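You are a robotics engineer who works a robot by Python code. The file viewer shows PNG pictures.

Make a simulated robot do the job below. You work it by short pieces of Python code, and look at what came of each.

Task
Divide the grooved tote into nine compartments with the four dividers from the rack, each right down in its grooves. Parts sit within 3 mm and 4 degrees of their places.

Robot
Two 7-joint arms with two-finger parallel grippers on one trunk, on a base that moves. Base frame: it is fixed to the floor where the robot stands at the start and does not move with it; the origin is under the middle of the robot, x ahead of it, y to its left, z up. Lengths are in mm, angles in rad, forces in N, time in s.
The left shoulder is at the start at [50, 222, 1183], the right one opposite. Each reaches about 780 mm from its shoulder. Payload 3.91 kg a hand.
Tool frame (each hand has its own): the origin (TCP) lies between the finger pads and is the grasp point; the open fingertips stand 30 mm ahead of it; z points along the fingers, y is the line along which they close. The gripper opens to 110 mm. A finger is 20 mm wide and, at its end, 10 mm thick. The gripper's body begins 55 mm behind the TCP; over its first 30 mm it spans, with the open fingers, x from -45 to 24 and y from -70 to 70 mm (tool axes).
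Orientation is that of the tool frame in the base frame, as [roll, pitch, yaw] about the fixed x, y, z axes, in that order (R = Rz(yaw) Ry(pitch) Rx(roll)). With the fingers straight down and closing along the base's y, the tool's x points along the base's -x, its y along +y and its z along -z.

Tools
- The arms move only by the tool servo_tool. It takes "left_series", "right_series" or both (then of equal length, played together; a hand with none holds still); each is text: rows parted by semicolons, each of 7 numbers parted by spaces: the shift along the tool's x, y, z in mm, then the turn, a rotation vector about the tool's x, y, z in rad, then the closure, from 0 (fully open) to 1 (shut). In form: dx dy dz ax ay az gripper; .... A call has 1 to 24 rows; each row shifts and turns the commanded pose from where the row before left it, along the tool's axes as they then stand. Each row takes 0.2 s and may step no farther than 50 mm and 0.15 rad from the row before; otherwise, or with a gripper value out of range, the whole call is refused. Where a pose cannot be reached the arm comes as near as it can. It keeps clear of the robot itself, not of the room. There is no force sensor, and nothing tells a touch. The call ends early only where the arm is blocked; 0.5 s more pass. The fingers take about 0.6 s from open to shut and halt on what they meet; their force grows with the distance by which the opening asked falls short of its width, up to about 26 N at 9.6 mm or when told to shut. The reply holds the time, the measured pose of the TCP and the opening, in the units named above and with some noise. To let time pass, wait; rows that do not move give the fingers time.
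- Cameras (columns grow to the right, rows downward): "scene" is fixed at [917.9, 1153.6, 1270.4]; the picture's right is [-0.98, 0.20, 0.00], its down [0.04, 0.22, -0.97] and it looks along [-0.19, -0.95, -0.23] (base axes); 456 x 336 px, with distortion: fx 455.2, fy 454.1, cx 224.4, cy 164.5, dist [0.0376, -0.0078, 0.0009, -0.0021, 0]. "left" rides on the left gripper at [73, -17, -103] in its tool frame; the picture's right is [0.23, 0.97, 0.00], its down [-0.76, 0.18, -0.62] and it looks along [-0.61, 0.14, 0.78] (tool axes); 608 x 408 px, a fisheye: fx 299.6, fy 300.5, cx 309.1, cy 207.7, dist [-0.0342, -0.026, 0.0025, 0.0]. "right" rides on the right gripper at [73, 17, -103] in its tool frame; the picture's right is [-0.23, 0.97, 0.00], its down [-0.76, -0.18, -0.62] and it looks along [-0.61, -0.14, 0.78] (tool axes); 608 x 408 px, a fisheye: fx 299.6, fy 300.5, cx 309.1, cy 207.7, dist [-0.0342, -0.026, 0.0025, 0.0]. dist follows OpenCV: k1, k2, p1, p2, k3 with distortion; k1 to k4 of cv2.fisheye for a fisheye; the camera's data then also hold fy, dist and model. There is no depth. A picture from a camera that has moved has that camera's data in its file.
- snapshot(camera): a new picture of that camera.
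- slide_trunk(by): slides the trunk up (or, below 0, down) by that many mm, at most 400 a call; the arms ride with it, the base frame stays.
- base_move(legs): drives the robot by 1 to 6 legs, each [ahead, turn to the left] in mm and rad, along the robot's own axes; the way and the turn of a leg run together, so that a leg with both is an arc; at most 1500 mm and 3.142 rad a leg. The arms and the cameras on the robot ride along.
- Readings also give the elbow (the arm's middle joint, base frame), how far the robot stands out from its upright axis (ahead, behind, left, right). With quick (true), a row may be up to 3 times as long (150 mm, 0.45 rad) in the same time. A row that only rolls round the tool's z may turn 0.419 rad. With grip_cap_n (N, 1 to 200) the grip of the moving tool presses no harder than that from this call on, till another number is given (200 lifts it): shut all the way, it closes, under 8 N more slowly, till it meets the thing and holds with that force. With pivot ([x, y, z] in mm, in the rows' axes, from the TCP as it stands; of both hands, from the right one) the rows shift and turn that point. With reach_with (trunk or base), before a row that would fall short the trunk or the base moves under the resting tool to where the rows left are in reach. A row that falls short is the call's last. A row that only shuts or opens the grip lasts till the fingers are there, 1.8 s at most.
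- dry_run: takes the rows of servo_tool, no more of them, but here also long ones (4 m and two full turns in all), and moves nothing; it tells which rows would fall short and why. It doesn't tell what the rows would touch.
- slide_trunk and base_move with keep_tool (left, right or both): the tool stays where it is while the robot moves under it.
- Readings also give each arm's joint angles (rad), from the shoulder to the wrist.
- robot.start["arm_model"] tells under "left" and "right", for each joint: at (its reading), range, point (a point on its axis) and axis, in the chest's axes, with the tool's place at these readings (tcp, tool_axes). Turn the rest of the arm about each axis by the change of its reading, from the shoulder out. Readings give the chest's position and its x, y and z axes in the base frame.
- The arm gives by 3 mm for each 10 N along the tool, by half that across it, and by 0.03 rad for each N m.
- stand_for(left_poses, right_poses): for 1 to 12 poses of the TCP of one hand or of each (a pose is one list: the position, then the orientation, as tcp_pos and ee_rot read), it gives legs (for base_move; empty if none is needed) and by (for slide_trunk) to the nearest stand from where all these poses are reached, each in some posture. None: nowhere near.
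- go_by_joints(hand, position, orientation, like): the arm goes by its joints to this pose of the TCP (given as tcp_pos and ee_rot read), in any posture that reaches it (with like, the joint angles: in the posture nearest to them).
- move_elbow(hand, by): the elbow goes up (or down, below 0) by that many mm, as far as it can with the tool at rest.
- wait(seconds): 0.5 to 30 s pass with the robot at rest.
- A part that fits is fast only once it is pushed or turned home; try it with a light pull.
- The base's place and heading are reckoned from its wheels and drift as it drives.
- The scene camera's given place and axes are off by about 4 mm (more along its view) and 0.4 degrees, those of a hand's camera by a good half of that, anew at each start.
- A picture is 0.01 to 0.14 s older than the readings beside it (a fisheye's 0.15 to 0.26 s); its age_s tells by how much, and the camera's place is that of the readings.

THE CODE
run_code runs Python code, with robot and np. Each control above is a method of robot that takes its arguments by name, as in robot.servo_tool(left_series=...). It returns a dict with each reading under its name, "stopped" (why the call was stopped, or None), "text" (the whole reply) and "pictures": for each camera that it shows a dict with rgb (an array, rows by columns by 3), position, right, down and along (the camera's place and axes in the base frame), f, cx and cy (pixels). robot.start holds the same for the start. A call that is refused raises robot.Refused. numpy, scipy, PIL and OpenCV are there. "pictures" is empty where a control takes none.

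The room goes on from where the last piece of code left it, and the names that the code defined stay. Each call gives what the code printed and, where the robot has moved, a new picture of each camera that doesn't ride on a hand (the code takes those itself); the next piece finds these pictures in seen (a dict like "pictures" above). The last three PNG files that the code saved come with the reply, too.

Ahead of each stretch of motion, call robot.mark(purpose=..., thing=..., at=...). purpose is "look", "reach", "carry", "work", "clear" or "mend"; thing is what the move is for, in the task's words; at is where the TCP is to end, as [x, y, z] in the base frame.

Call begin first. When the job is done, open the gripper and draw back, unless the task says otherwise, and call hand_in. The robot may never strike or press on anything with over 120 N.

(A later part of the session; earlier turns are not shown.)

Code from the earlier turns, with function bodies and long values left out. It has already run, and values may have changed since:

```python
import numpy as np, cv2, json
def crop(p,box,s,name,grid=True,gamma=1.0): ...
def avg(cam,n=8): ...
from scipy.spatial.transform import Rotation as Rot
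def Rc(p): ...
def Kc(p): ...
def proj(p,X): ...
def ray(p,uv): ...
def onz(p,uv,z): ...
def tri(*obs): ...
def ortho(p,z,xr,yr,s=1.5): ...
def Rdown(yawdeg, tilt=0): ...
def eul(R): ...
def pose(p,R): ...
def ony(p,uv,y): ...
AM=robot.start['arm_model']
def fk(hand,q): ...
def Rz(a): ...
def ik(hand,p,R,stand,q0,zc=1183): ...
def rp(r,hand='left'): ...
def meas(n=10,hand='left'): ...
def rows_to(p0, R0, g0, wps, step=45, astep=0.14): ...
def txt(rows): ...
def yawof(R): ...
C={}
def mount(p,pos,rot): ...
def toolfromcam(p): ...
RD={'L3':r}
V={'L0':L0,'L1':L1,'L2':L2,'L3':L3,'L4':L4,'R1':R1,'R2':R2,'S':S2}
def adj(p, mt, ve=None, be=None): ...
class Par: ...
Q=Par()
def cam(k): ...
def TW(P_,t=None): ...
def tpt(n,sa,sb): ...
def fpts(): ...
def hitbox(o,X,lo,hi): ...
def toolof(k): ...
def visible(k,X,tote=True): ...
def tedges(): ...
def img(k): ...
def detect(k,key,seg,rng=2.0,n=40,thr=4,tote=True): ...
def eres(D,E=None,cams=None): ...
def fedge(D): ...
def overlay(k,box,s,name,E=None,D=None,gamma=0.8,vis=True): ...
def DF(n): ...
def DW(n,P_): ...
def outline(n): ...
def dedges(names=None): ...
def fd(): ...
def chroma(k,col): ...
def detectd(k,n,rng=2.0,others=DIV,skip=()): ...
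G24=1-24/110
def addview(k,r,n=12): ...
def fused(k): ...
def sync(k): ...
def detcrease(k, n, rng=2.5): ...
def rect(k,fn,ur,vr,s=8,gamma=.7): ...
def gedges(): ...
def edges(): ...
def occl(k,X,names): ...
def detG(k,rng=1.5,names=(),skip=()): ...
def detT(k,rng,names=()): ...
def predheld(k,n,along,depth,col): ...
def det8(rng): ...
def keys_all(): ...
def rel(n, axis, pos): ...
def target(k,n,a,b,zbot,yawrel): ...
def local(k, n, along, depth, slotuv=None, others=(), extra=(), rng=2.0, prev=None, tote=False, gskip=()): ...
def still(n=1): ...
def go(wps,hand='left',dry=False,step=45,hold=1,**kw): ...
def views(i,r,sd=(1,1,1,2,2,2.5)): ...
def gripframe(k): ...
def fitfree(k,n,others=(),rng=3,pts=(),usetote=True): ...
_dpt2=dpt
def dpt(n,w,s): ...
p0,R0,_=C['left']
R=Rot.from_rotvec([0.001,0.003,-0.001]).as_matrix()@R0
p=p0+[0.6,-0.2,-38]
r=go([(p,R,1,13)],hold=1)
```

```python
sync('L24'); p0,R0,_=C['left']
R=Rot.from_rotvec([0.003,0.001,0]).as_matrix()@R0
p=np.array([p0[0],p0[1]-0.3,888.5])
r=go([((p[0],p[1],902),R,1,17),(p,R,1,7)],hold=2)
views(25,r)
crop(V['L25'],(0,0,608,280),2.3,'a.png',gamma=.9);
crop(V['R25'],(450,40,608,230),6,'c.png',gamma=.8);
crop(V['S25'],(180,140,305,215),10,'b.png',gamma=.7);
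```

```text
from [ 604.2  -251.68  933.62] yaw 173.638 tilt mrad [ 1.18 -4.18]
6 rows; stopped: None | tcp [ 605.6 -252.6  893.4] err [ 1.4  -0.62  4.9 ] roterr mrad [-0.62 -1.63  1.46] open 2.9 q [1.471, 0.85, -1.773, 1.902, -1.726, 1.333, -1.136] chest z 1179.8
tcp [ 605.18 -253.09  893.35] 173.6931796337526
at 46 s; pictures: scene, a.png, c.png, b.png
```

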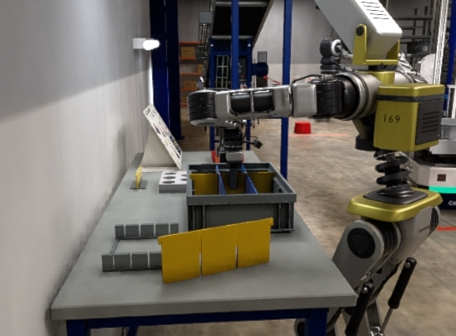

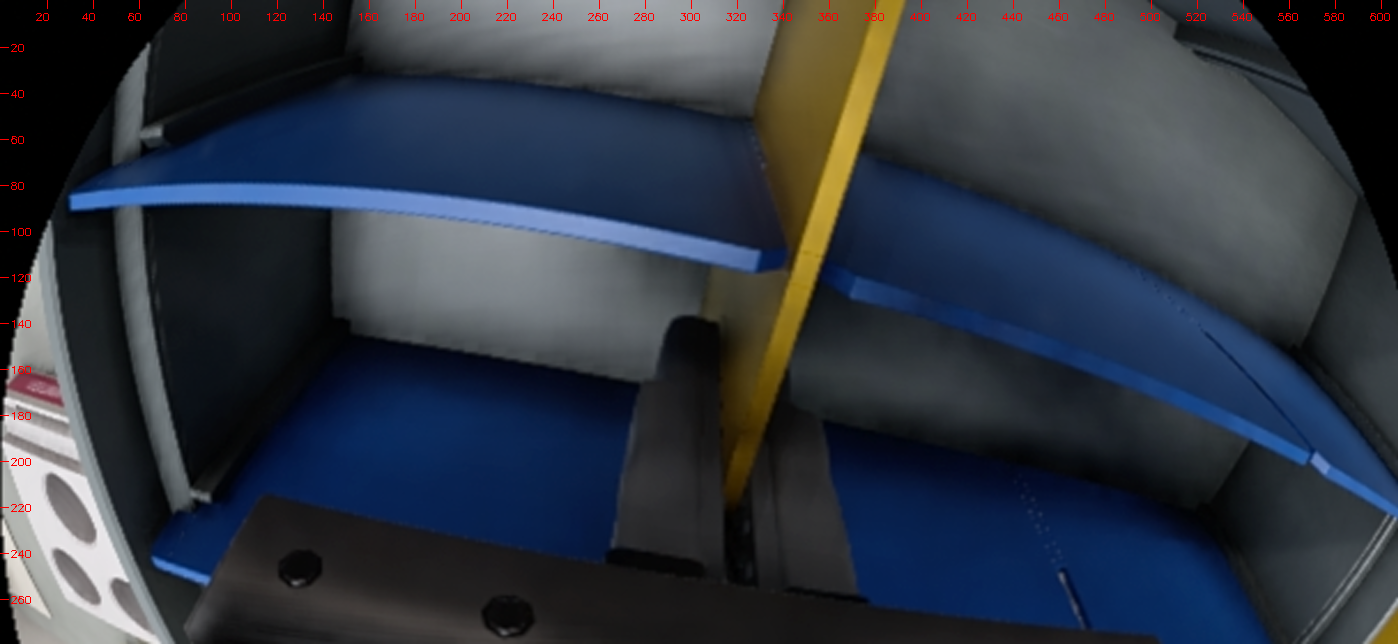

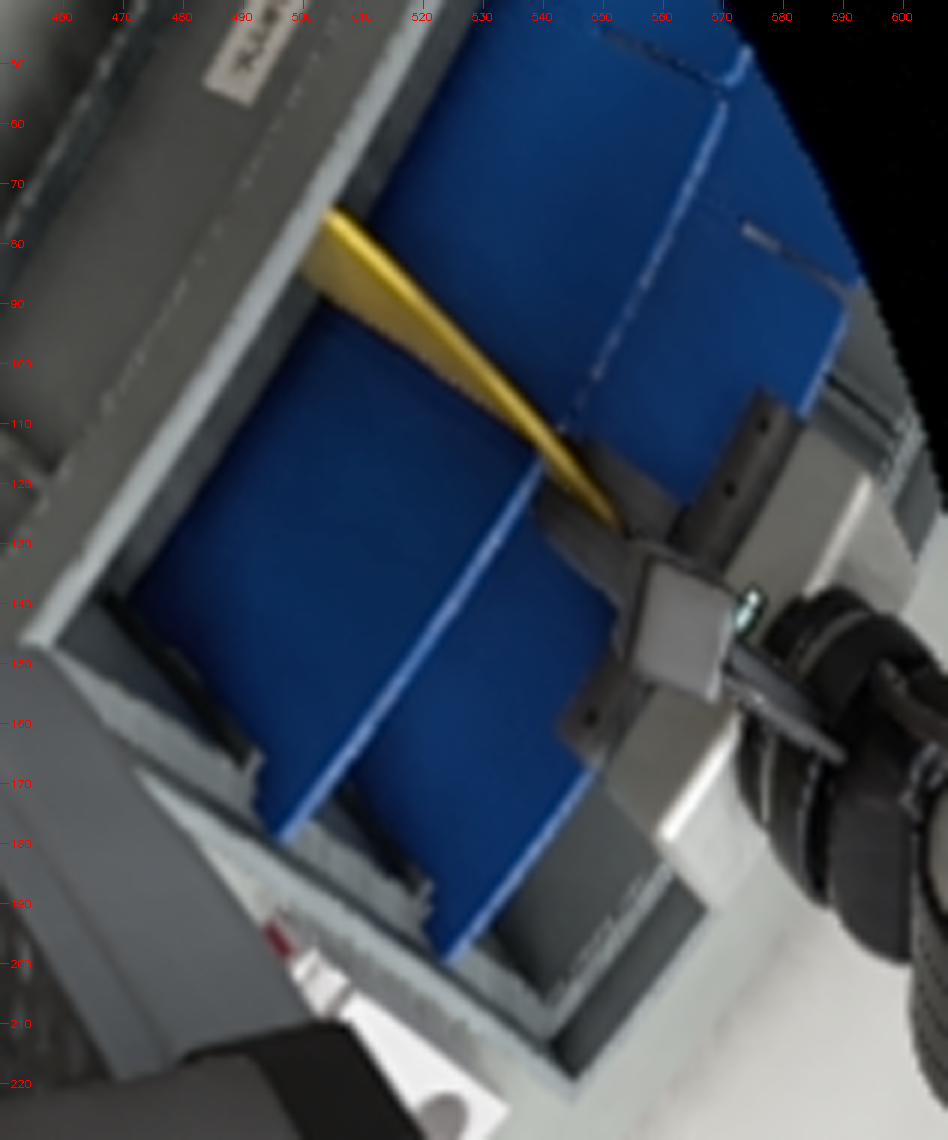

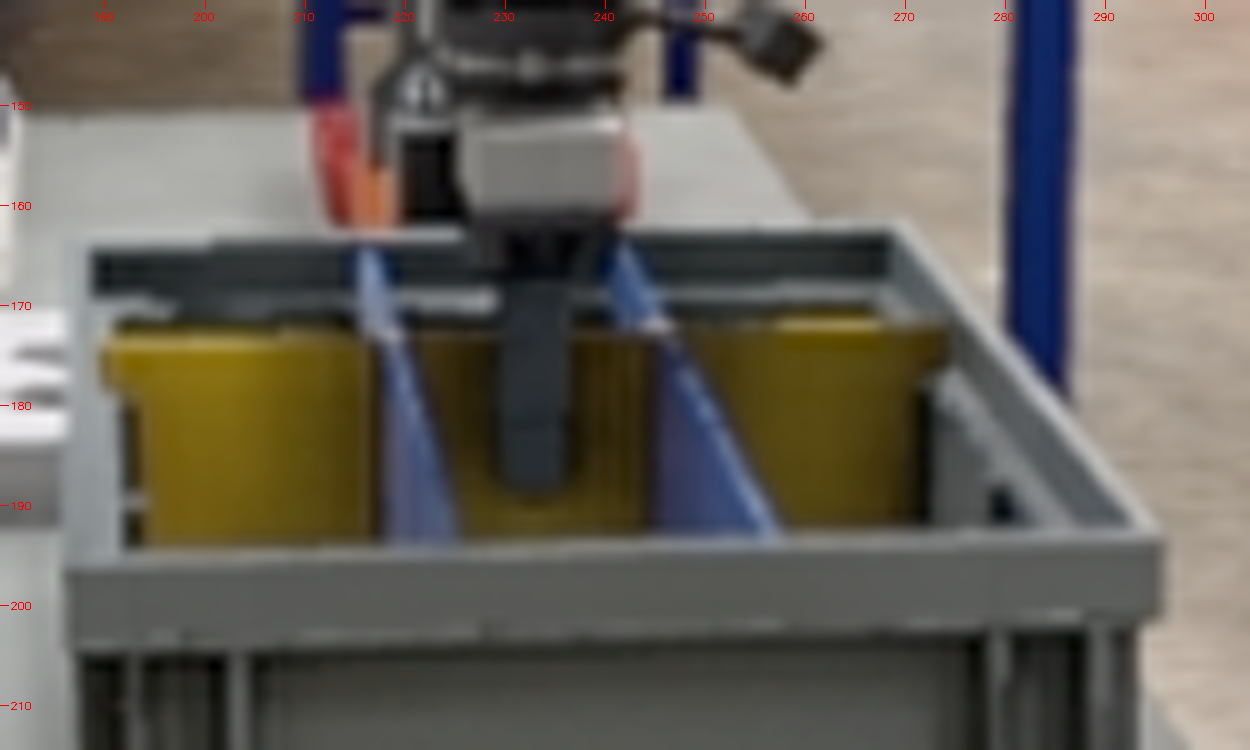

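```python
p,R=fused('L25'); C['left']=(np.array([p[0],p[1],888.5]),R,1.0)
p1=np.array([p[0],p[1],892.0]); Ry1=Rdown(193.7)
w1=[(p1,R,1.0),(p1,R,G24),(p1+[0,0,70],R,G24,36)]
w2=[((620,-220,985),Rdown(175),G24,50),((730,175,985),Rdown(192.5),G24,50),((736.8,208.6,960),Ry1,G24,50)]
go(w1+w2,dry=True)
go(w1+w2+[((736.8,208.6,887),Ry1,G24,150),((736.8,208.6,1020),Ry1,1,150),((725,170,1040),Rdown(191),1,150),((619,-132,1030),Rdown(173.4),1,150)],dry=True,step=150) if False else None
rows=rows_to(*C['left'],[(p1+[0,0,70],R,G24),((736.8,208.6,985),Ry1,G24),((736.8,208.6,887),Ry1,G24),((736.8,208.6,1020),Ry1,1),((725,170,1040),Rdown(191),1),((619,-132,1030),Rdown(173.4),1),((619,-132,890),Rdown(173.4),1)],step=100)
print(len(rows),robot.dry_run(left_series=txt(rows))['text'])
```

```text
15 every row is in reach
16 every row is in reach
at 46 s; pictures: scene
```

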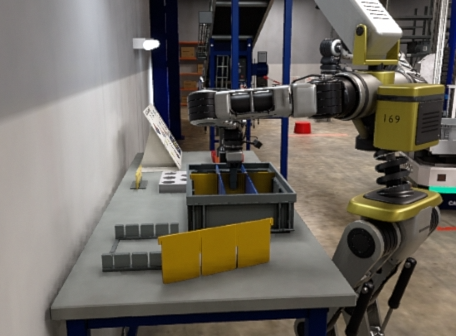

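```python
robot.mark(purpose="clear",thing="first yellow divider",at=[float(p[0]),float(p[1]),962])
r=go(w1,hold=0)
robot.mark(purpose="reach",thing="second yellow divider on the bench",at=[736.8,208.6,887.5])
r=go(w2,hold=2)
views(26,r)
Q.v['Y2'][:]=[*TW([0.3,-61.3,-2.7])[0],Q.v['tote'][2],0,0]; Q.m['Y2']=Q.v['Y2'].copy()
d,dR=fitfree('L26','Y1',[],rng=5,usetote=True)
overlay('L26',(20,0,560,280),2.5,'a.png',{**dedges(['Y1','B1','B2']),**tedges()});
```

```text
4 rows; stopped: None | tcp [ 604.2 -252.1  963.7] err [-0.98  0.99  1.7 ] roterr mrad [-0.45 -0.2   0.48] open 23.6 q [1.587, 0.88, -1.7, 1.955, -1.606, 1.461, -1.138] chest z 1185.0
13 rows; stopped: None | tcp [741.5 208.8 960. ] err [4.7 0.2 0. ] roterr mrad [ 3.49  0.84 -7.52] open 23.6 q [1.669, 2.499, -1.717, 2.08, -1.684, 1.538, -2.283] chest z 1189.0
tcp [741.77 209.49 959.92] 193.3051472878513
Y1 [736.55 209.43 907.31  14.29   8.91  -0.57] +- [1.47 0.92 0.7  0.16 2.34 2.  ]
eL26 [ 0.1  -0.37  0.31 -3.5  -0.88 -2.54] +- [0.99 0.85 0.99 1.81 1.98 2.29]
Y1bot-1 7 0.44 | Y1top-1 5 -0.14
offset in grip frame (along,lateral,up) [ -4.93   2.91 -74.45] rot mrad [10.47 -0.49 24.08]
at 50 s; pictures: scene, a.png
```

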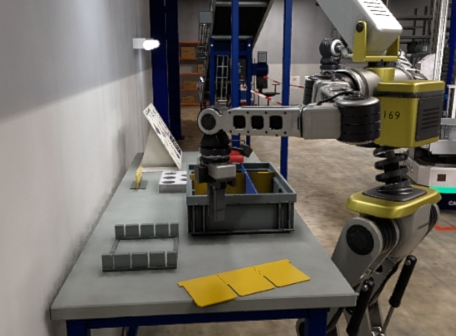

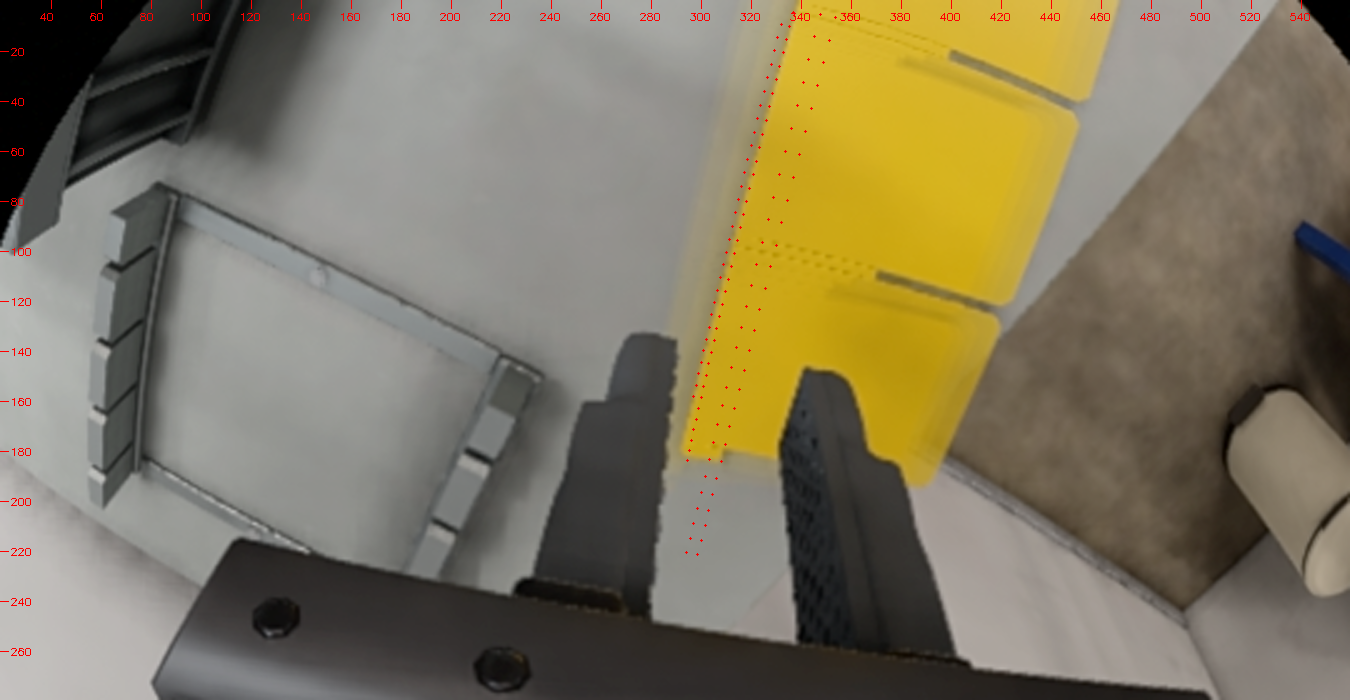

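```python
print(RD['L26']['text'])
r=robot.wait(seconds=0.5); print(r['text'])
views(27,r)
crop(V['L27'],(200,0,560,260),3.8,'a.png',gamma=.9);
crop(V['S27'],(160,230,360,325),7,'b.png',gamma=.9);
crop(V['S27'],(170,90,330,240),7,'c.png',gamma=.7);
```

```text
time_s: 49.9
left_tcp_pos: [741.5, 208.8, 960.0]
left_ee_rot: [3.138, 0.0, -2.91]
left_opening: 23.6
left_joint angles: [1.669, 2.499, -1.717, 2.08, -1.684, 1.538, -2.283]
left_elbow: [494.9, 362.2, 1162.1]
right_tcp_pos: [247.3, -340.8, 1124.0]
right_ee_rot: [3.14, 0.001, 2.102]
right_opening: 109.9
right_joint angles: [2.0, 0.864, -1.538, 2.244, -1.127, 1.672, -1.733]
right_elbow: [-25.4, -430.8, 1277.8]
left joints allow a turn about the tool's z of: [0.698, -5.236]
trunk travel left (down, up): [-426.0, 56.0]
robot x, y, heading: [227.4, -4.8, -1.038]
stands out: [348.0, 293.0, 597.0, 495.0]
chest position: [228.0, -0.8, 1189.0]
chest axes: [[0.5079, -0.8614, 0.0], [0.8614, 0.5079, 0.0001], [-0.0001, -0.0001, 1.0]]
time_s: 50.6
left_tcp_pos: [741.4, 208.6, 960.0]
left_ee_rot: [3.137, 0.002, -2.91]
left_opening: 23.6
left_joint angles: [1.669, 2.499, -1.717, 2.082, -1.684, 1.538, -2.279]
left_elbow: [498.7, 360.9, 1165.8]
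right_tcp_pos: [247.4, -340.7, 1124.1]
right_ee_rot: [3.14, 0.001, 2.102]
right_opening: 109.9
right_joint angles: [2.0, 0.864, -1.538, 2.244, -1.127, 1.672, -1.733]
right_elbow: [-25.4, -430.8, 1277.8]
trunk travel left (down, up): [-431.0, 52.0]
robot x, y, heading: [227.4, -4.8, -1.038]
stands out: [348.0, 293.0, 597.0, 495.0]
chest position: [228.0, -0.7, 1189.0]
chest axes: [[0.5079, -0.8614, 0.0], [0.8614, 0.5079, 0.0], [0.0, 0.0, 1.0]]
tcp [741.67 209.25 959.98] 193.30283916974963
at 51 s; pictures: scene, a.png, b.png, c.png
```

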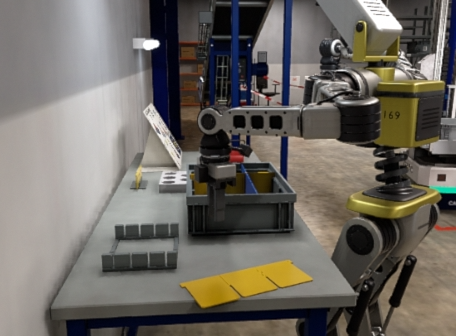

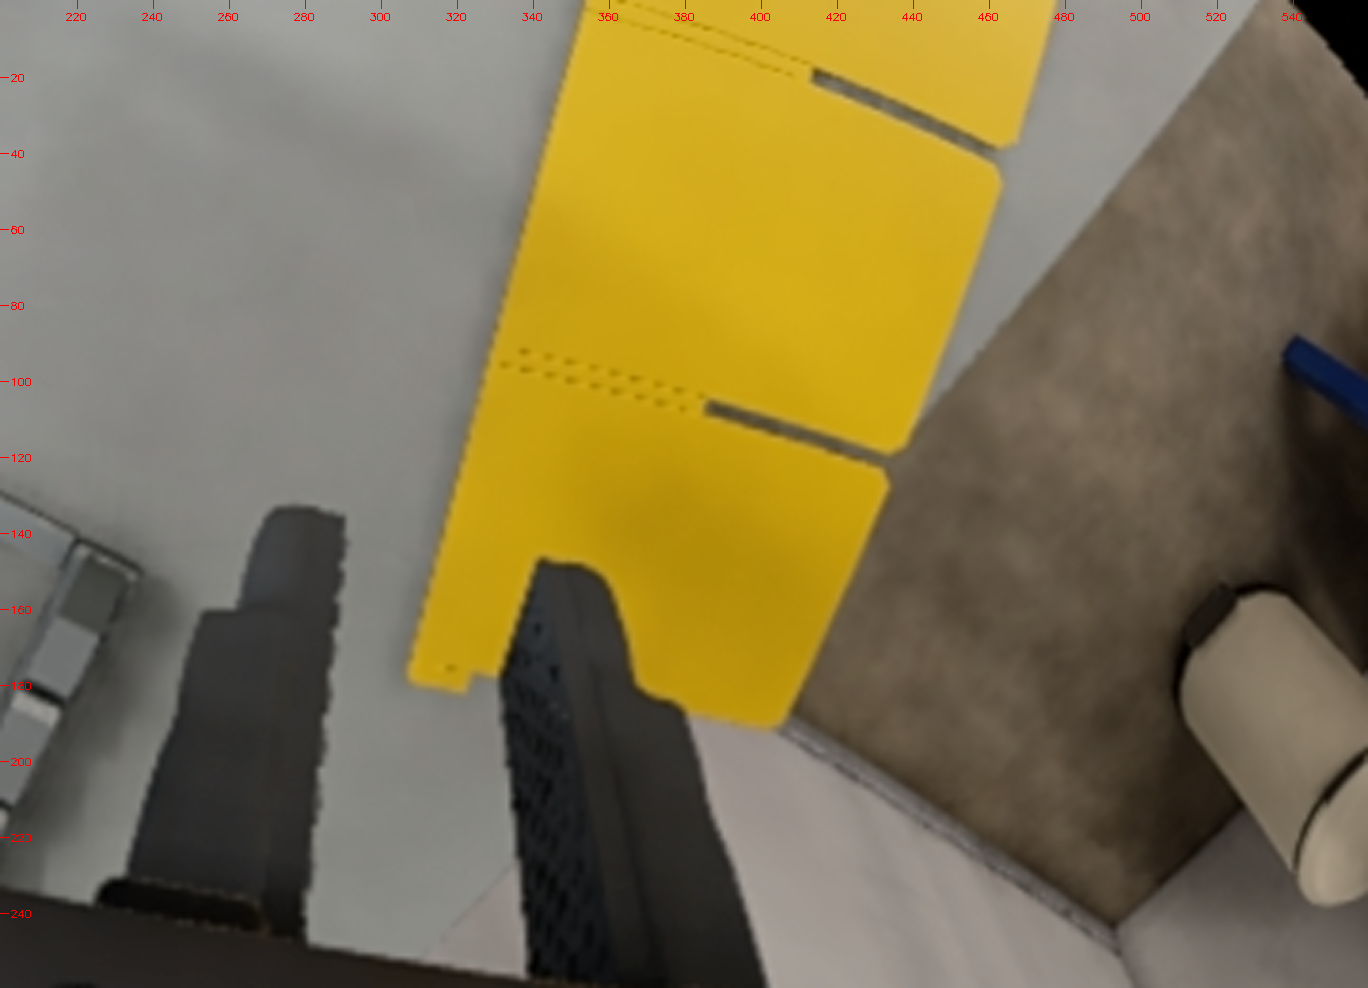

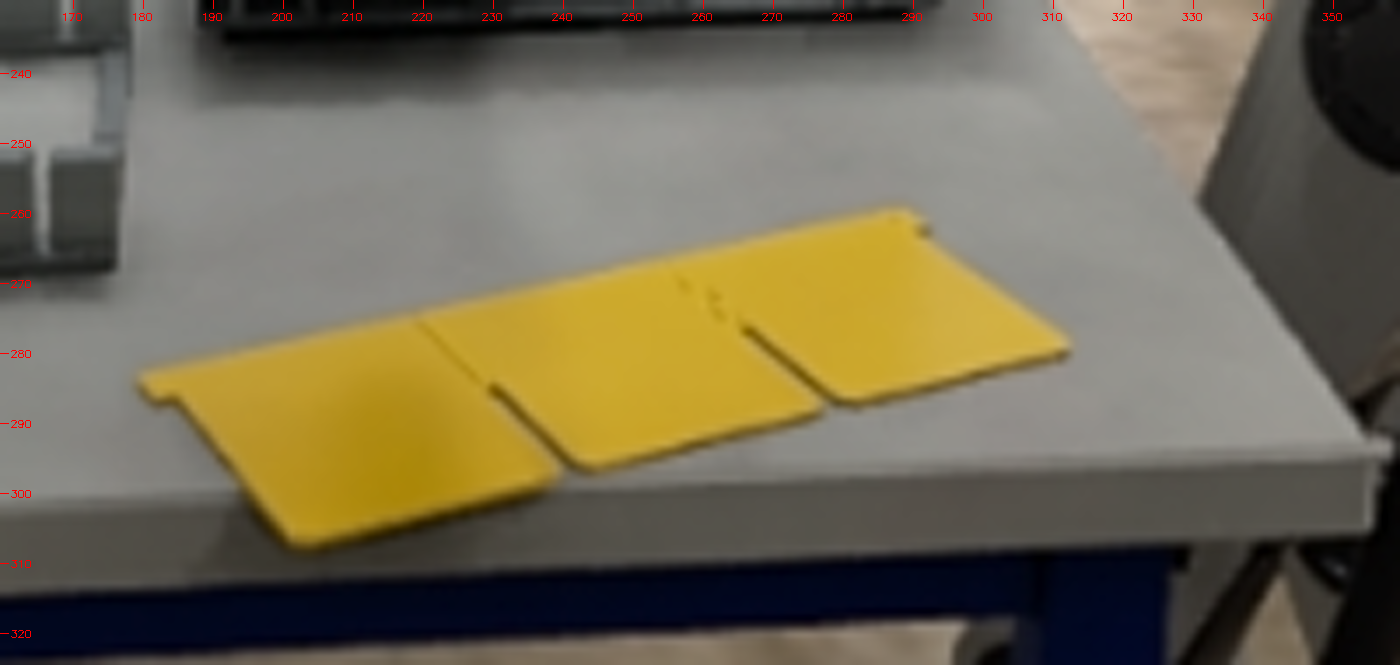

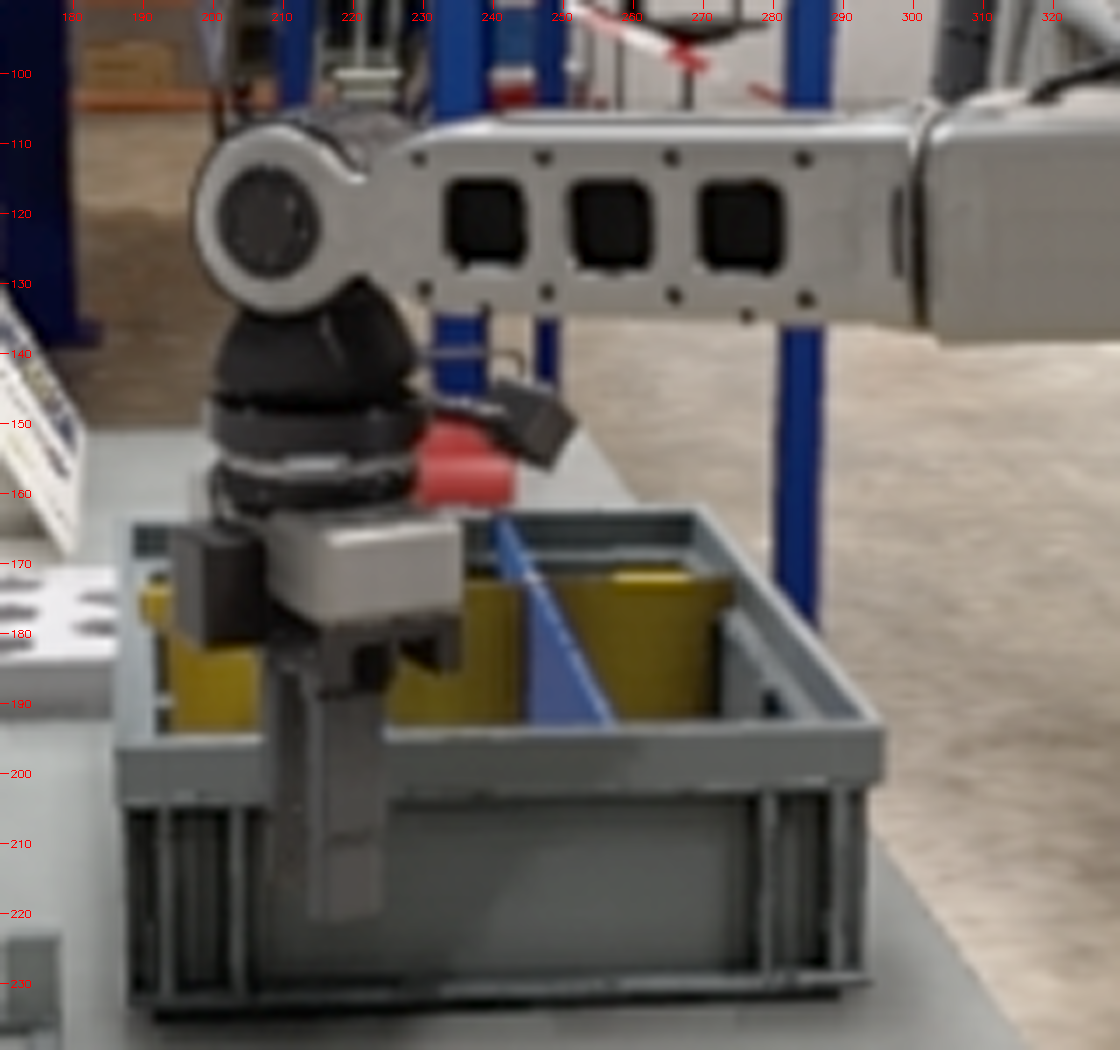

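```python
Q.v['eL26'][:]=0; Q.v['eL27'][:]=0
cS=cam('S27'); cL=cam('L27')
for nm,us,ul in [('top far ear',(179.3,283.0),(306.5,179.5)),('bot far',(201.5,307.6),(404.5,192)),('slot far end',(229.3,284.3),(385.2,106.5)),('slot near end',(265.8,276),(413.2,19.5))]:
    print(nm,tri((cS,us),(cL,ul)),onz(cL,[ul],801),onz(cS,[us],801))
print('near top, near bot',onz(cS,[(289.8,259.2),(313,279)],801))
print('table end L',onz(cL,[(530,1),(480,62),(443,107),(333,227),(315,247)],798))
print('table end S',onz(cS,[(51,308),(165,301.2),(260,298.7),(300,297),(355.3,294.5)],798))
print('table corner',tri((cam('S'),(355.5,294.5)),(cam('L0'),(404.5,98.5))))
```

```text
top far ear (array([831.4, 249.6, 799.8]), [array([-0.2, -0.1]), array([ 0.3, -0.3])]) [[831.24 249.16 801.  ]] [[831.24 252.4  801.  ]]
bot far (array([798.5, 355.9, 797.5]), [array([-0.1, -0. ]), array([ 0.1, -0.1])]) [[796.98 353.5  801.  ]] [[799.21 361.97 801.  ]]
slot far end (array([726.2, 278.6, 799.8]), [array([0.3, 0. ]), array([-0.5,  0.5])]) [[725.26 278.25 801.  ]] [[727.36 280.6  801.  ]]
slot near end (array([639. , 256.9, 799.8]), [array([ 0.2, -0. ]), array([-0.4,  0.3])]) [[638.74 256.67 801.  ]] [[640.26 259.33 801.  ]]
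near top, near bot [[558.91 186.01 801.  ]
 [543.46 293.84 801.  ]]
table end L [[516.81 353.89 798.  ]
 [630.14 338.11 798.  ]
 [694.48 331.25 798.  ]
 [879.56 307.92 798.  ]
 [919.47 304.25 798.  ]]
table end S [[1084.13  295.31  798.  ]
 [ 866.25  317.41  798.  ]
 [ 678.08  347.28  798.  ]
 [ 596.82  357.03  798.  ]
 [ 482.45  369.63  798.  ]]
table corner (array([475.3, 360.1, 792. ]), [array([0.7, 0.1]), array([-0.6,  0.5])])
at 51 s; pictures: none, as the robot has not moved
```

```python
def Rlev(fdeg,xside):
    # level fingers pointing along fdeg; tool x to the left (+1) or right (-1) of them
    a=np.radians(fdeg); z=np.array([np.cos(a),np.sin(a),0]); x=xside*np.array([-np.sin(a),np.cos(a),0]); return np.c_[x,np.cross(z,x),z]
def u2(d): return np.array([np.cos(np.radians(d)),np.sin(np.radians(d)),0])
apex=np.array([798,355,798.0])
def corner_grasp(fd,apex=apex,tdir=-7.0,over=36,t=1,clear=4):
    al=np.radians(tdir-fd); tip=apex+u2(tdir)*t+u2(tdir+90)*(clear+10*np.cos(al)-over); return tip-30*u2(fd),Rlev(fd,1)
qL=np.array(AM['left']['at']); qR=np.array(AM['right']['at'])
for fd in (-35,-42,-50):
  pg,Rg=corner_grasp(fd)
  for st in [(228,0,-0.3),(228,0,0),(228,0,0.2)]:
    for zc in (1183,1100,1030):
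        q,e,el=ik('left',(741,209,960),Rdown(193),st,qL,zc)
        for f in (0.33,0.66,1):
            Ri=Rdown(193)@Rot.from_rotvec(f*Rot.from_matrix(Rdown(193).T@Rg).as_rotvec()).as_matrix()
            q,e,el=ik('left',np.array([741,209,960])*(1-f)+f*(pg-60*Rg[:,2]),Ri,st,q,zc)
        q,e,el=ik('left',pg,Rg,st,q,zc)
        print(fd,st,zc,q,round(e,1),el.round())
pg,Rg=corner_grasp(-42); print(pg,robot.stand_for(left_poses=[pose(pg,Rg),pose(pg-60*Rg[:,2],Rg)],right_poses=[pose((619,-132,890),Rdown(173.4)),pose((619,-132,1030),Rdown(173.4))])['text'])
```

```text
-35 (228, 0, -0.3) 1183 [ 0.78  0.86 -1.45  0.05 -2.84 -1.34 -2.98] 238.0 [ 546.  356. 1035.]
-35 (228, 0, -0.3) 1100 [ 1.97  1.51 -2.55  1.3  -2.84 -0.63 -2.98] 231.5 [ 462.  470. 1097.]
-35 (228, 0, -0.3) 1030 [ 0.51  1.79 -0.97  1.63 -2.84 -0.44 -2.98] 202.2 [ 414.  483. 1079.]
-35 (228, 0, 0) 1183 [ 1.04  0.51 -1.83  0.05 -2.84 -1.15 -2.98] 217.9 [ 507.  352. 1043.]
-35 (228, 0, 0) 1100 [ 1.14  0.57 -1.82  0.05 -2.84 -1.27 -2.98] 200.5 [514. 365. 986.]
-35 (228, 0, 0) 1030 [-1.13  2.    0.69  1.48 -2.84 -0.39 -2.98] 188.2 [ 407.  488. 1073.]
-35 (228, 0, 0.2) 1183 [ 1.12  0.28 -1.98  0.05 -2.84 -1.04 -2.98] 203.0 [ 473.  342. 1048.]
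-35 (228, 0, 0.2) 1100 [ 1.21  0.32 -1.95  0.05 -2.84 -1.15 -2.98] 182.0 [480. 355. 992.]
-35 (228, 0, 0.2) 1030 [ 1.64  0.76 -2.13  1.08 -2.84 -0.59 -2.98] 176.1 [ 418.  462. 1035.]
-42 (228, 0, -0.3) 1183 [ 0.78  0.86 -1.45  0.05 -2.84 -1.43 -2.98] 233.6 [ 546.  358. 1037.]
-42 (228, 0, -0.3) 1100 [ 0.89  0.94 -1.47  0.05 -2.84 -1.55 -2.98] 213.6 [552. 371. 980.]
-42 (228, 0, -0.3) 1030 [ 0.29  1.71 -0.78  1.41 -2.84 -0.73 -2.98] 203.8 [ 435.  479. 1060.]
-42 (228, 0, 0) 1183 [ 1.05  0.53 -1.83  0.05 -2.84 -1.26 -2.98] 215.8 [ 506.  355. 1045.]
-42 (228, 0, 0) 1100 [ 1.15  0.58 -1.82  0.05 -2.84 -1.37 -2.98] 193.7 [513. 368. 988.]
-42 (228, 0, 0) 1030 [-1.13  2.01  0.67  1.4  -2.84 -0.58 -2.98] 191.3 [ 410.  486. 1075.]
-42 (228, 0, 0.2) 1183 [ 1.12  0.3  -1.98  0.05 -2.84 -1.15 -2.98] 203.5 [ 472.  347. 1051.]
-42 (228, 0, 0.2) 1100 [ 1.22  0.33 -1.95  0.05 -2.84 -1.26 -2.98] 178.0 [479. 359. 993.]
-42 (228, 0, 0.2) 1030 [ 1.3   0.36 -1.94  0.05 -2.84 -1.33 -2.98] 158.5 [484. 367. 948.]
-50 (228, 0, -0.3) 1183 [ 0.79  0.87 -1.46  0.05 -2.84 -1.53 -2.98] 230.4 [ 547.  359. 1039.]
-50 (228, 0, -0.3) 1100 [ 0.9   0.94 -1.47  0.05 -2.84 -1.65 -2.98] 205.3 [553. 371. 982.]
-50 (228, 0, -0.3) 1030 [ 1.02  0.99 -1.53  0.05 -2.84 -1.72 -2.98] 186.4 [559. 380. 938.]
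-50 (228, 0, 0) 1183 [ 1.05  0.54 -1.83  0.05 -2.84 -1.37 -2.98] 215.4 [ 506.  358. 1047.]
-50 (228, 0, 0) 1100 [ 1.15  0.58 -1.82  0.05 -2.84 -1.48 -2.98] 188.1 [513. 369. 990.]
-50 (228, 0, 0) 1030 [ 1.25  0.61 -1.82  0.05 -2.84 -1.55 -2.98] 167.0 [518. 377. 944.]
-50 (228, 0, 0.2) 1183 [ 1.13  0.31 -1.97  0.05 -2.84 -1.26 -2.98] 206.2 [ 471.  350. 1053.]
-50 (228, 0, 0.2) 1100 [ 1.22  0.34 -1.94  0.05 -2.84 -1.37 -2.98] 175.9 [478. 361. 995.]
-50 (228, 0, 0.2) 1030 [ 1.31  0.36 -1.93  0.05 -2.84 -1.44 -2.98] 151.9 [483. 369. 949.]
[773.8  351.32 798.  ] legs: [[0.0, -0.785], [-106.1, 0.0], [0.0, 1.309]]
by: -100.0
at 51 s; pictures: scene
```

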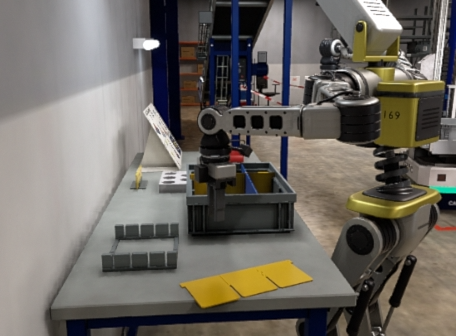

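```python
def corner_grasp(fd,apex=apex,tdir=-7.0,over=36,t=-4,clear=4,side=-1):
    al=np.radians(tdir-fd); tip=apex+u2(tdir)*t+u2(tdir+90)*(clear+10*np.cos(al)-over); return tip-30*u2(fd),Rlev(fd,side)
def ikpath(hand,poses,st,q,zc,n=4):
    out=[]
    for (pa,Ra),(pb,Rb) in zip(poses[:-1],poses[1:]):
        em=0
        for f in np.linspace(0,1,n+1):
            Ri=Ra@Rot.from_rotvec(f*Rot.from_matrix(Ra.T@Rb).as_rotvec()).as_matrix()
            q,e,el=ik(hand,np.array(pa)*(1-f)+f*np.array(pb),Ri,st,q,zc); em=max(em,e)
        out.append((q,em,el))
    return out
for fd in (-52,-62):
  pg,Rg=corner_grasp(fd)
  for st in [(228,0,-0.3),(228,0,0),(228,0,0.2)]:
    for zc in (1100,1050,1000):
        o=ikpath('left',[((741,209,960),Rdown(193)),(pg-60*Rg[:,2]+[0,0,60],Rg),(pg-60*Rg[:,2],Rg),(pg,Rg)],st,qL,zc,3)
        print(fd,st,zc,[round(x[1],1) for x in o],o[-1][0],o[-1][2].round())
  print(pg,robot.stand_for(left_poses=[pose(pg,Rg),pose(pg-50*Rg[:,2],Rg)],right_poses=[pose((619,-132,890),Rdown(173.4)),pose((619,-132,1030),Rdown(173.4))])['text'])
```

```text
-52 (228, 0, -0.3) 1100 [np.float64(27.8), np.float64(62.2), np.float64(62.2)] [ 2.95  2.55 -2.49  1.37 -1.1   1.21 -2.98] [364. 376. 862.]
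-52 (228, 0, -0.3) 1050 [np.float64(2.5), np.float64(33.0), np.float64(35.0)] [ 2.95  2.51 -2.46  1.41 -1.05  1.22 -2.98] [368. 383. 818.]
-52 (228, 0, -0.3) 1000 [np.float64(0.0), np.float64(7.4), np.float64(11.7)] [ 2.95  2.42 -2.48  1.41 -0.95  1.2  -2.98] [377. 402. 785.]
-52 (228, 0, 0) 1100 [np.float64(19.7), np.float64(54.9), np.float64(54.9)] [ 0.37  0.32  0.51  1.15 -1.57  1.45 -2.98] [396. 325. 846.]
-52 (228, 0, 0) 1050 [np.float64(0.0), np.float64(25.5), np.float64(25.5)] [ 0.43  0.33  0.54  1.15 -1.57  1.51 -2.98] [410. 328. 805.]
-52 (228, 0, 0) 1000 [np.float64(0.0), np.float64(0.0), np.float64(0.0)] [ 0.42  0.5   0.32  1.15 -1.31  1.38 -2.98] [401. 370. 772.]
-52 (228, 0, 0.2) 1100 [np.float64(32.5), np.float64(65.7), np.float64(65.7)] [ 0.53  0.25  0.22  1.03 -1.57  1.36 -2.98] [375. 337. 862.]
-52 (228, 0, 0.2) 1050 [np.float64(6.2), np.float64(37.9), np.float64(37.9)] [ 0.59  0.25  0.25  1.03 -1.57  1.41 -2.98] [389. 340. 822.]
-52 (228, 0, 0.2) 1000 [np.float64(0.0), np.float64(11.3), np.float64(11.7)] [ 0.67  0.26  0.27  1.   -1.57  1.46 -2.98] [406. 345. 787.]
[772.52 354.38 798.  ] legs: [[0.0, -0.785], [-106.1, 0.0], [0.0, 1.309]]
by: -100.0
-62 (228, 0, -0.3) 1100 [np.float64(53.0), np.float64(83.8), np.float64(83.8)] [ 2.95  2.49 -2.51  1.34 -1.05  1.33 -2.98] [370. 387. 871.]
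-62 (228, 0, -0.3) 1050 [np.float64(29.6), np.float64(57.9), np.float64(57.9)] [ 2.95  2.42 -2.51  1.35 -0.96  1.33 -2.98] [378. 402. 836.]
-62 (228, 0, -0.3) 1000 [np.float64(8.8), np.float64(34.1), np.float64(34.4)] [ 2.95  2.32 -2.53  1.35 -0.86  1.32 -2.98] [388. 419. 806.]
-62 (228, 0, 0) 1100 [np.float64(41.9), np.float64(76.0), np.float64(76.0)] [ 0.46  0.36  0.49  1.04 -1.57  1.61 -2.98] [415. 336. 861.]
-62 (228, 0, 0) 1050 [np.float64(15.1), np.float64(47.4), np.float64(47.4)] [ 0.53  0.37  0.51  1.03 -1.57  1.66 -2.98] [431. 340. 822.]
-62 (228, 0, 0) 1000 [np.float64(0.0), np.float64(20.3), np.float64(20.3)] [ 0.61  0.4   0.51  0.99 -1.57  1.71 -2.98] [448. 346. 788.]
-62 (228, 0, 0.2) 1100 [np.float64(57.7), np.float64(89.6), np.float64(89.6)] [ 0.61  0.27  0.2   0.94 -1.57  1.51 -2.98] [392. 345. 876.]
-62 (228, 0, 0.2) 1050 [np.float64(33.0), np.float64(62.9), np.float64(62.9)] [ 0.68  0.27  0.23  0.92 -1.57  1.57 -2.98] [406. 349. 840.]
-62 (228, 0, 0.2) 1000 [np.float64(10.7), np.float64(37.7), np.float64(37.7)] [ 0.76  0.28  0.24  0.88 -1.57  1.61 -2.98] [422. 355. 808.]
[776.74 355.91 798.  ] legs: [[0.0, -0.785], [-106.1, 0.0], [0.0, 1.309]]
by: -100.0
at 51 s; pictures: scene
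```

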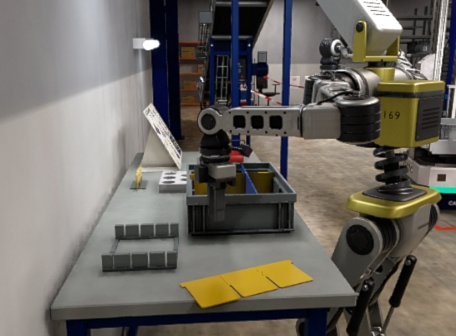

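```python
rgL=np.array(AM['left']['range'])
def margin(q,h='left'): rg=np.array(AM[h]['range']); return np.minimum(q-rg[:,0],rg[:,1]-q).min()
for fd in (-35,-42):
  pg,Rg=corner_grasp(fd,t=1,side=1)
  for st in [(228,0,-0.45),(228,0,-0.2),(228,0,0),(228,0,0.2)]:
    for zc in (1120,1060):
        q,e,el=ik('left',pg,Rg,st,np.array([0.6,0.8,-0.3,1.0,-0.5,0.7,0.3]),zc)
        q2,e2,_=ik('left',pg-50*Rg[:,2],Rg,st,q,zc)
        print(fd,st,zc,q,round(e,1),round(e2,1),'m',round(margin(q),2),el.round())
```

```text
-35 (228, 0, -0.45) 1120 [-0.49  0.6   0.6   1.29 -0.51  0.89 -0.41] 0.0 0.0 m 0.66 [358. 380. 901.]
-35 (228, 0, -0.45) 1060 [-0.58  0.6   0.73  1.5  -0.63  0.81 -0.19] 0.0 0.0 m 0.57 [341. 390. 852.]
-35 (228, 0, -0.2) 1120 [-0.14  0.73  0.13  1.22 -0.47  0.8  -0.44] 0.0 0.0 m 1.01 [351. 406. 899.]
-35 (228, 0, -0.2) 1060 [-0.24  0.8   0.23  1.44 -0.54  0.69 -0.25] 0.0 0.0 m 0.91 [335. 426. 857.]
-35 (228, 0, 0) 1120 [ 0.23  0.68 -0.24  1.08 -0.52  0.8  -0.42] 0.0 0.0 m 1.04 [349. 407. 897.]
-35 (228, 0, 0) 1060 [ 0.18  0.8  -0.22  1.31 -0.53  0.66 -0.26] 0.0 0.0 m 1.2 [334. 433. 857.]
-35 (228, 0, 0.2) 1120 [ 0.54  0.5  -0.48  0.84 -0.62  0.87 -0.41] 0.0 0.0 m 0.81 [355. 389. 901.]
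-35 (228, 0, 0.2) 1060 [ 0.52  0.62 -0.51  1.12 -0.64  0.72 -0.22] 0.0 0.0 m 1.02 [336. 417. 854.]
-42 (228, 0, -0.45) 1120 [-0.46  0.7   0.53  1.15 -0.46  1.04 -0.43] 0.0 0.0 m 0.69 [382. 394. 914.]
-42 (228, 0, -0.45) 1060 [-0.55  0.68  0.71  1.38 -0.59  0.97 -0.21] 0.0 0.0 m 0.6 [362. 401. 861.]
-42 (228, 0, -0.2) 1120 [-0.04  0.8   0.01  1.08 -0.42  0.96 -0.45] 0.0 0.0 m 1.04 [375. 416. 913.]
-42 (228, 0, -0.2) 1060 [-0.16  0.87  0.15  1.31 -0.47  0.85 -0.28] 0.0 0.0 m 0.99 [356. 435. 870.]
-42 (228, 0, 0) 1120 [ 0.35  0.7  -0.33  0.91 -0.52  0.98 -0.42] 0.0 0.0 m 0.88 [375. 409. 908.]
-42 (228, 0, 0) 1060 [ 0.29  0.82 -0.3   1.17 -0.52  0.85 -0.26] 0.0 0.0 m 1.14 [355. 436. 867.]
-42 (228, 0, 0.2) 1120 [ 0.67  0.46 -0.53  0.6  -0.64  1.09 -0.43] 0.0 0.0 m 0.57 [388. 384. 919.]
-42 (228, 0, 0.2) 1060 [ 0.62  0.6  -0.55  0.95 -0.64  0.92 -0.23] 0.0 0.0 m 0.91 [359. 415. 865.]
at 51 s; pictures: none, as the robot has not moved
```

```python
st=(228,0,-0.25); fd=-38
pg,Rg=corner_grasp(fd,t=1,side=1)
qg,e,el=ik('left',pg,Rg,st,np.array([0,0.8,0,1.2,-0.5,0.8,-0.4]),1120); print(pg,qg,e)
# plate frame: X along length (to far end), Z toward top edge, origin top middle
Xp=u2(14); Zp=u2(-76); Rp0=np.c_[Xp,np.cross(Zp,Xp),Zp]; op0=np.array([682.6,267.8,798])+Zp*54.5; print(op0,Rp0[:,1])
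def plate_pose(o,phi,tilt):
    R=Rz(np.radians(phi))@Rp0@Rot.from_rotvec([np.radians(tilt),0,0]).as_matrix(); return np.array(o,float),R
def left_for(o,R): M=R@Rp0.T; return o+M@(pg-op0),M@Rg
def right_for(o,R,s=-1):
    x=s*R[:,0]; z=-R[:,2]; return o+z*20,np.c_[x,np.cross(z,x),z]
qR0=np.array([2.0,0.864,-1.538,2.244,-1.127,1.672,-1.733])
pR0=Rz(-0.25)@np.array([303,-157,0])+[228,0,1060]; RR0=Rdown(180-14.3)
for phi,tilt,o in [(-25,0,(620,-40,1030)),(-35,0,(620,-60,1030)),(-25,35,(620,-40,1050)),(-35,35,(620,-60,1050)),(-25,50,(620,-50,1080))]:
    o,R=plate_pose(o,phi,tilt); 
    if R[2,2]<-1e-6: o,R=plate_pose(o,phi,-tilt)
    pl,Rl=left_for(o,R); ol=ikpath('left',[(pg,Rg),(pg+[0,0,150],Rg),(pl,Rl),(pl-80*Rl[:,2],Rl)],st,qg,1120,3)
    print(phi,tilt,'L',pl.round(),[round(float(x[1]),1) for x in ol],ol[1][0],round(margin(ol[1][0]),2),ol[1][2].round(), 'wrist',(pl-190*Rl[:,2]).round())
    pr,Rr=right_for(o,R); orr=ikpath('right',[(pR0,RR0),(pr-70*Rr[:,2],Rr),(pr,Rr),((619,-132,1030),Rdown(173.4)),((619,-132,890),Rdown(173.4))],st,qR0,1120,4)
    print('    R',[round(float(x[1]),1) for x in orr],orr[1][0],round(margin(orr[1][0],'right'),2),orr[1][2].round(),orr[2][0],orr[3][0])
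```

```text
[772.5  350.09 798.  ] [-0.2   0.79  0.13  1.18 -0.36  0.86 -0.49] 0.0009261467838526912
[695.78 214.92 798.  ] [-0.  0.  1.]
-25 0 L [ 747.   50. 1030.] [0.0, 0.0, 0.0] [ 0.65  1.2  -0.81  2.04 -0.47  0.14  0.15] 0.48 [ 481.  445. 1031.] wrist [ 660.  219. 1030.]
    R [0.0, 0.0, 0.0, 0.0] [ 0.76  0.44 -0.88  1.88 -1.18  0.7  -2.49] 0.51 [ 386. -387.  929.] [ 1.71  0.34 -1.41  1.68 -1.41  1.76 -1.91] [ 1.54  0.36 -1.66  1.73 -1.62  1.48 -1.9 ]
-35 0 L [ 760.    7. 1030.] [0.0, 0.0, 0.0] [ 0.77  1.   -0.85  1.85 -0.68  0.37  0.32] 0.66 [ 517.  406. 1005.] wrist [ 705.  188. 1030.]
    R [0.0, 0.0, 0.0, 0.0] [ 0.76  0.56 -0.93  2.   -1.35  0.49 -2.31] 0.51 [ 368. -415.  939.] [ 1.71  0.34 -1.42  1.68 -1.41  1.76 -1.91] [ 1.54  0.36 -1.66  1.73 -1.62  1.48 -1.9 ]
-25 35 L [743.  30. 985.] [0.0, 0.0, 0.0] [ 0.11  0.55 -0.3   1.83 -0.24  0.45 -0.24] 0.69 [415. 336. 867.] wrist [651. 173. 900.]
    R [0.0, 0.0, 0.0, 0.0] [ 1.32  0.48 -1.18  1.89 -1.42  0.97 -1.9 ] 0.63 [ 449. -410. 1059.] [ 1.73  0.34 -1.44  1.68 -1.4   1.74 -1.92] [ 1.54  0.36 -1.66  1.73 -1.62  1.47 -1.9 ]
-35 35 L [753. -12. 985.] [0.0, 0.0, 0.0] [ 0.31  0.54 -0.46  1.67 -0.26  0.56 -0.14] 0.84 [460. 320. 878.] wrist [688. 144. 900.]
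    R [0.0, 0.0, 0.0, 0.0] [ 1.33  0.56 -1.2   1.99 -1.58  0.92 -1.67] 0.52 [ 433. -430. 1064.] [ 1.73  0.34 -1.44  1.68 -1.4   1.74 -1.92] [ 1.54  0.36 -1.66  1.73 -1.62  1.47 -1.9 ]
-25 50 L [739.   1. 994.] [0.0, 0.0, 0.0] [ 0.11  0.29 -0.28  1.77 -0.18  0.51 -0.31] 0.7 [400. 269. 837.] wrist [643. 117. 879.]
    R [0.0, 0.0, 0.0, 0.0] [ 1.53  0.41 -1.22  1.8  -1.37  1.23 -1.81] 0.71 [ 468. -396. 1114.] [ 1.74  0.34 -1.44  1.68 -1.39  1.73 -1.92] [ 1.54  0.36 -1.66  1.73 -1.62  1.47 -1.9 ]
at 51 s; pictures: none, as the robot has not moved
```

```python
for zc in (1186,):
    for d_ in (0,60):
        print(ik('left',pg-d_*Rg[:,2],Rg,(228,0,-0.25),qg,zc))
robot.mark(purpose="mend",thing="fallen yellow divider",at=[772,350,798])
r=robot.base_move(legs=[[0,0.79]]); print(r['text'])
RB=r
addview('S28',r); addview('R28',r); addview('L28',r)
crop(V['R28'],(100,0,608,280),2.7,'a.png',gamma=.8);
crop(V['L28'],(0,0,608,280),2.2,'b.png',gamma=.8);
```

```text
(array([-0.  ,  0.71, -0.01,  0.83, -0.35,  1.05, -0.65]), np.float64(0.002816293861082523), array([397.72, 385.24, 959.39]))
(array([-0.17,  0.74,  0.09,  0.87, -0.3 ,  1.13, -0.66]), np.float64(0.0022414038401292963), array([364.57, 403.55, 967.74]))
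time_s: 53.3
left_tcp_pos: [452.5, 506.9, 961.2]
left_ee_rot: [3.141, -0.002, -2.145]
left_opening: 23.6
left_joint angles: [1.667, 2.499, -1.716, 2.08, -1.681, 1.534, -2.281]
left_elbow: [172.8, 448.5, 1167.7]
right_tcp_pos: [477.0, -233.8, 1124.2]
right_ee_rot: [3.141, -0.002, 2.87]
right_opening: 109.9
right_joint angles: [1.998, 0.862, -1.536, 2.246, -1.127, 1.672, -1.731]
right_elbow: [340.8, -484.2, 1274.8]
trunk travel left (down, up): [-431.0, 52.0]
robot x, y, heading: [226.2, 1.5, -0.273]
stands out: [348.0, 293.0, 597.0, 495.0]
chest position: [228.1, -0.6, 1189.0]
chest axes: [[0.963, -0.2696, 0.0], [0.2696, 0.963, -0.0001], [0.0001, 0.0001, 1.0]]
at 53 s; pictures: scene, a.png, b.png
```

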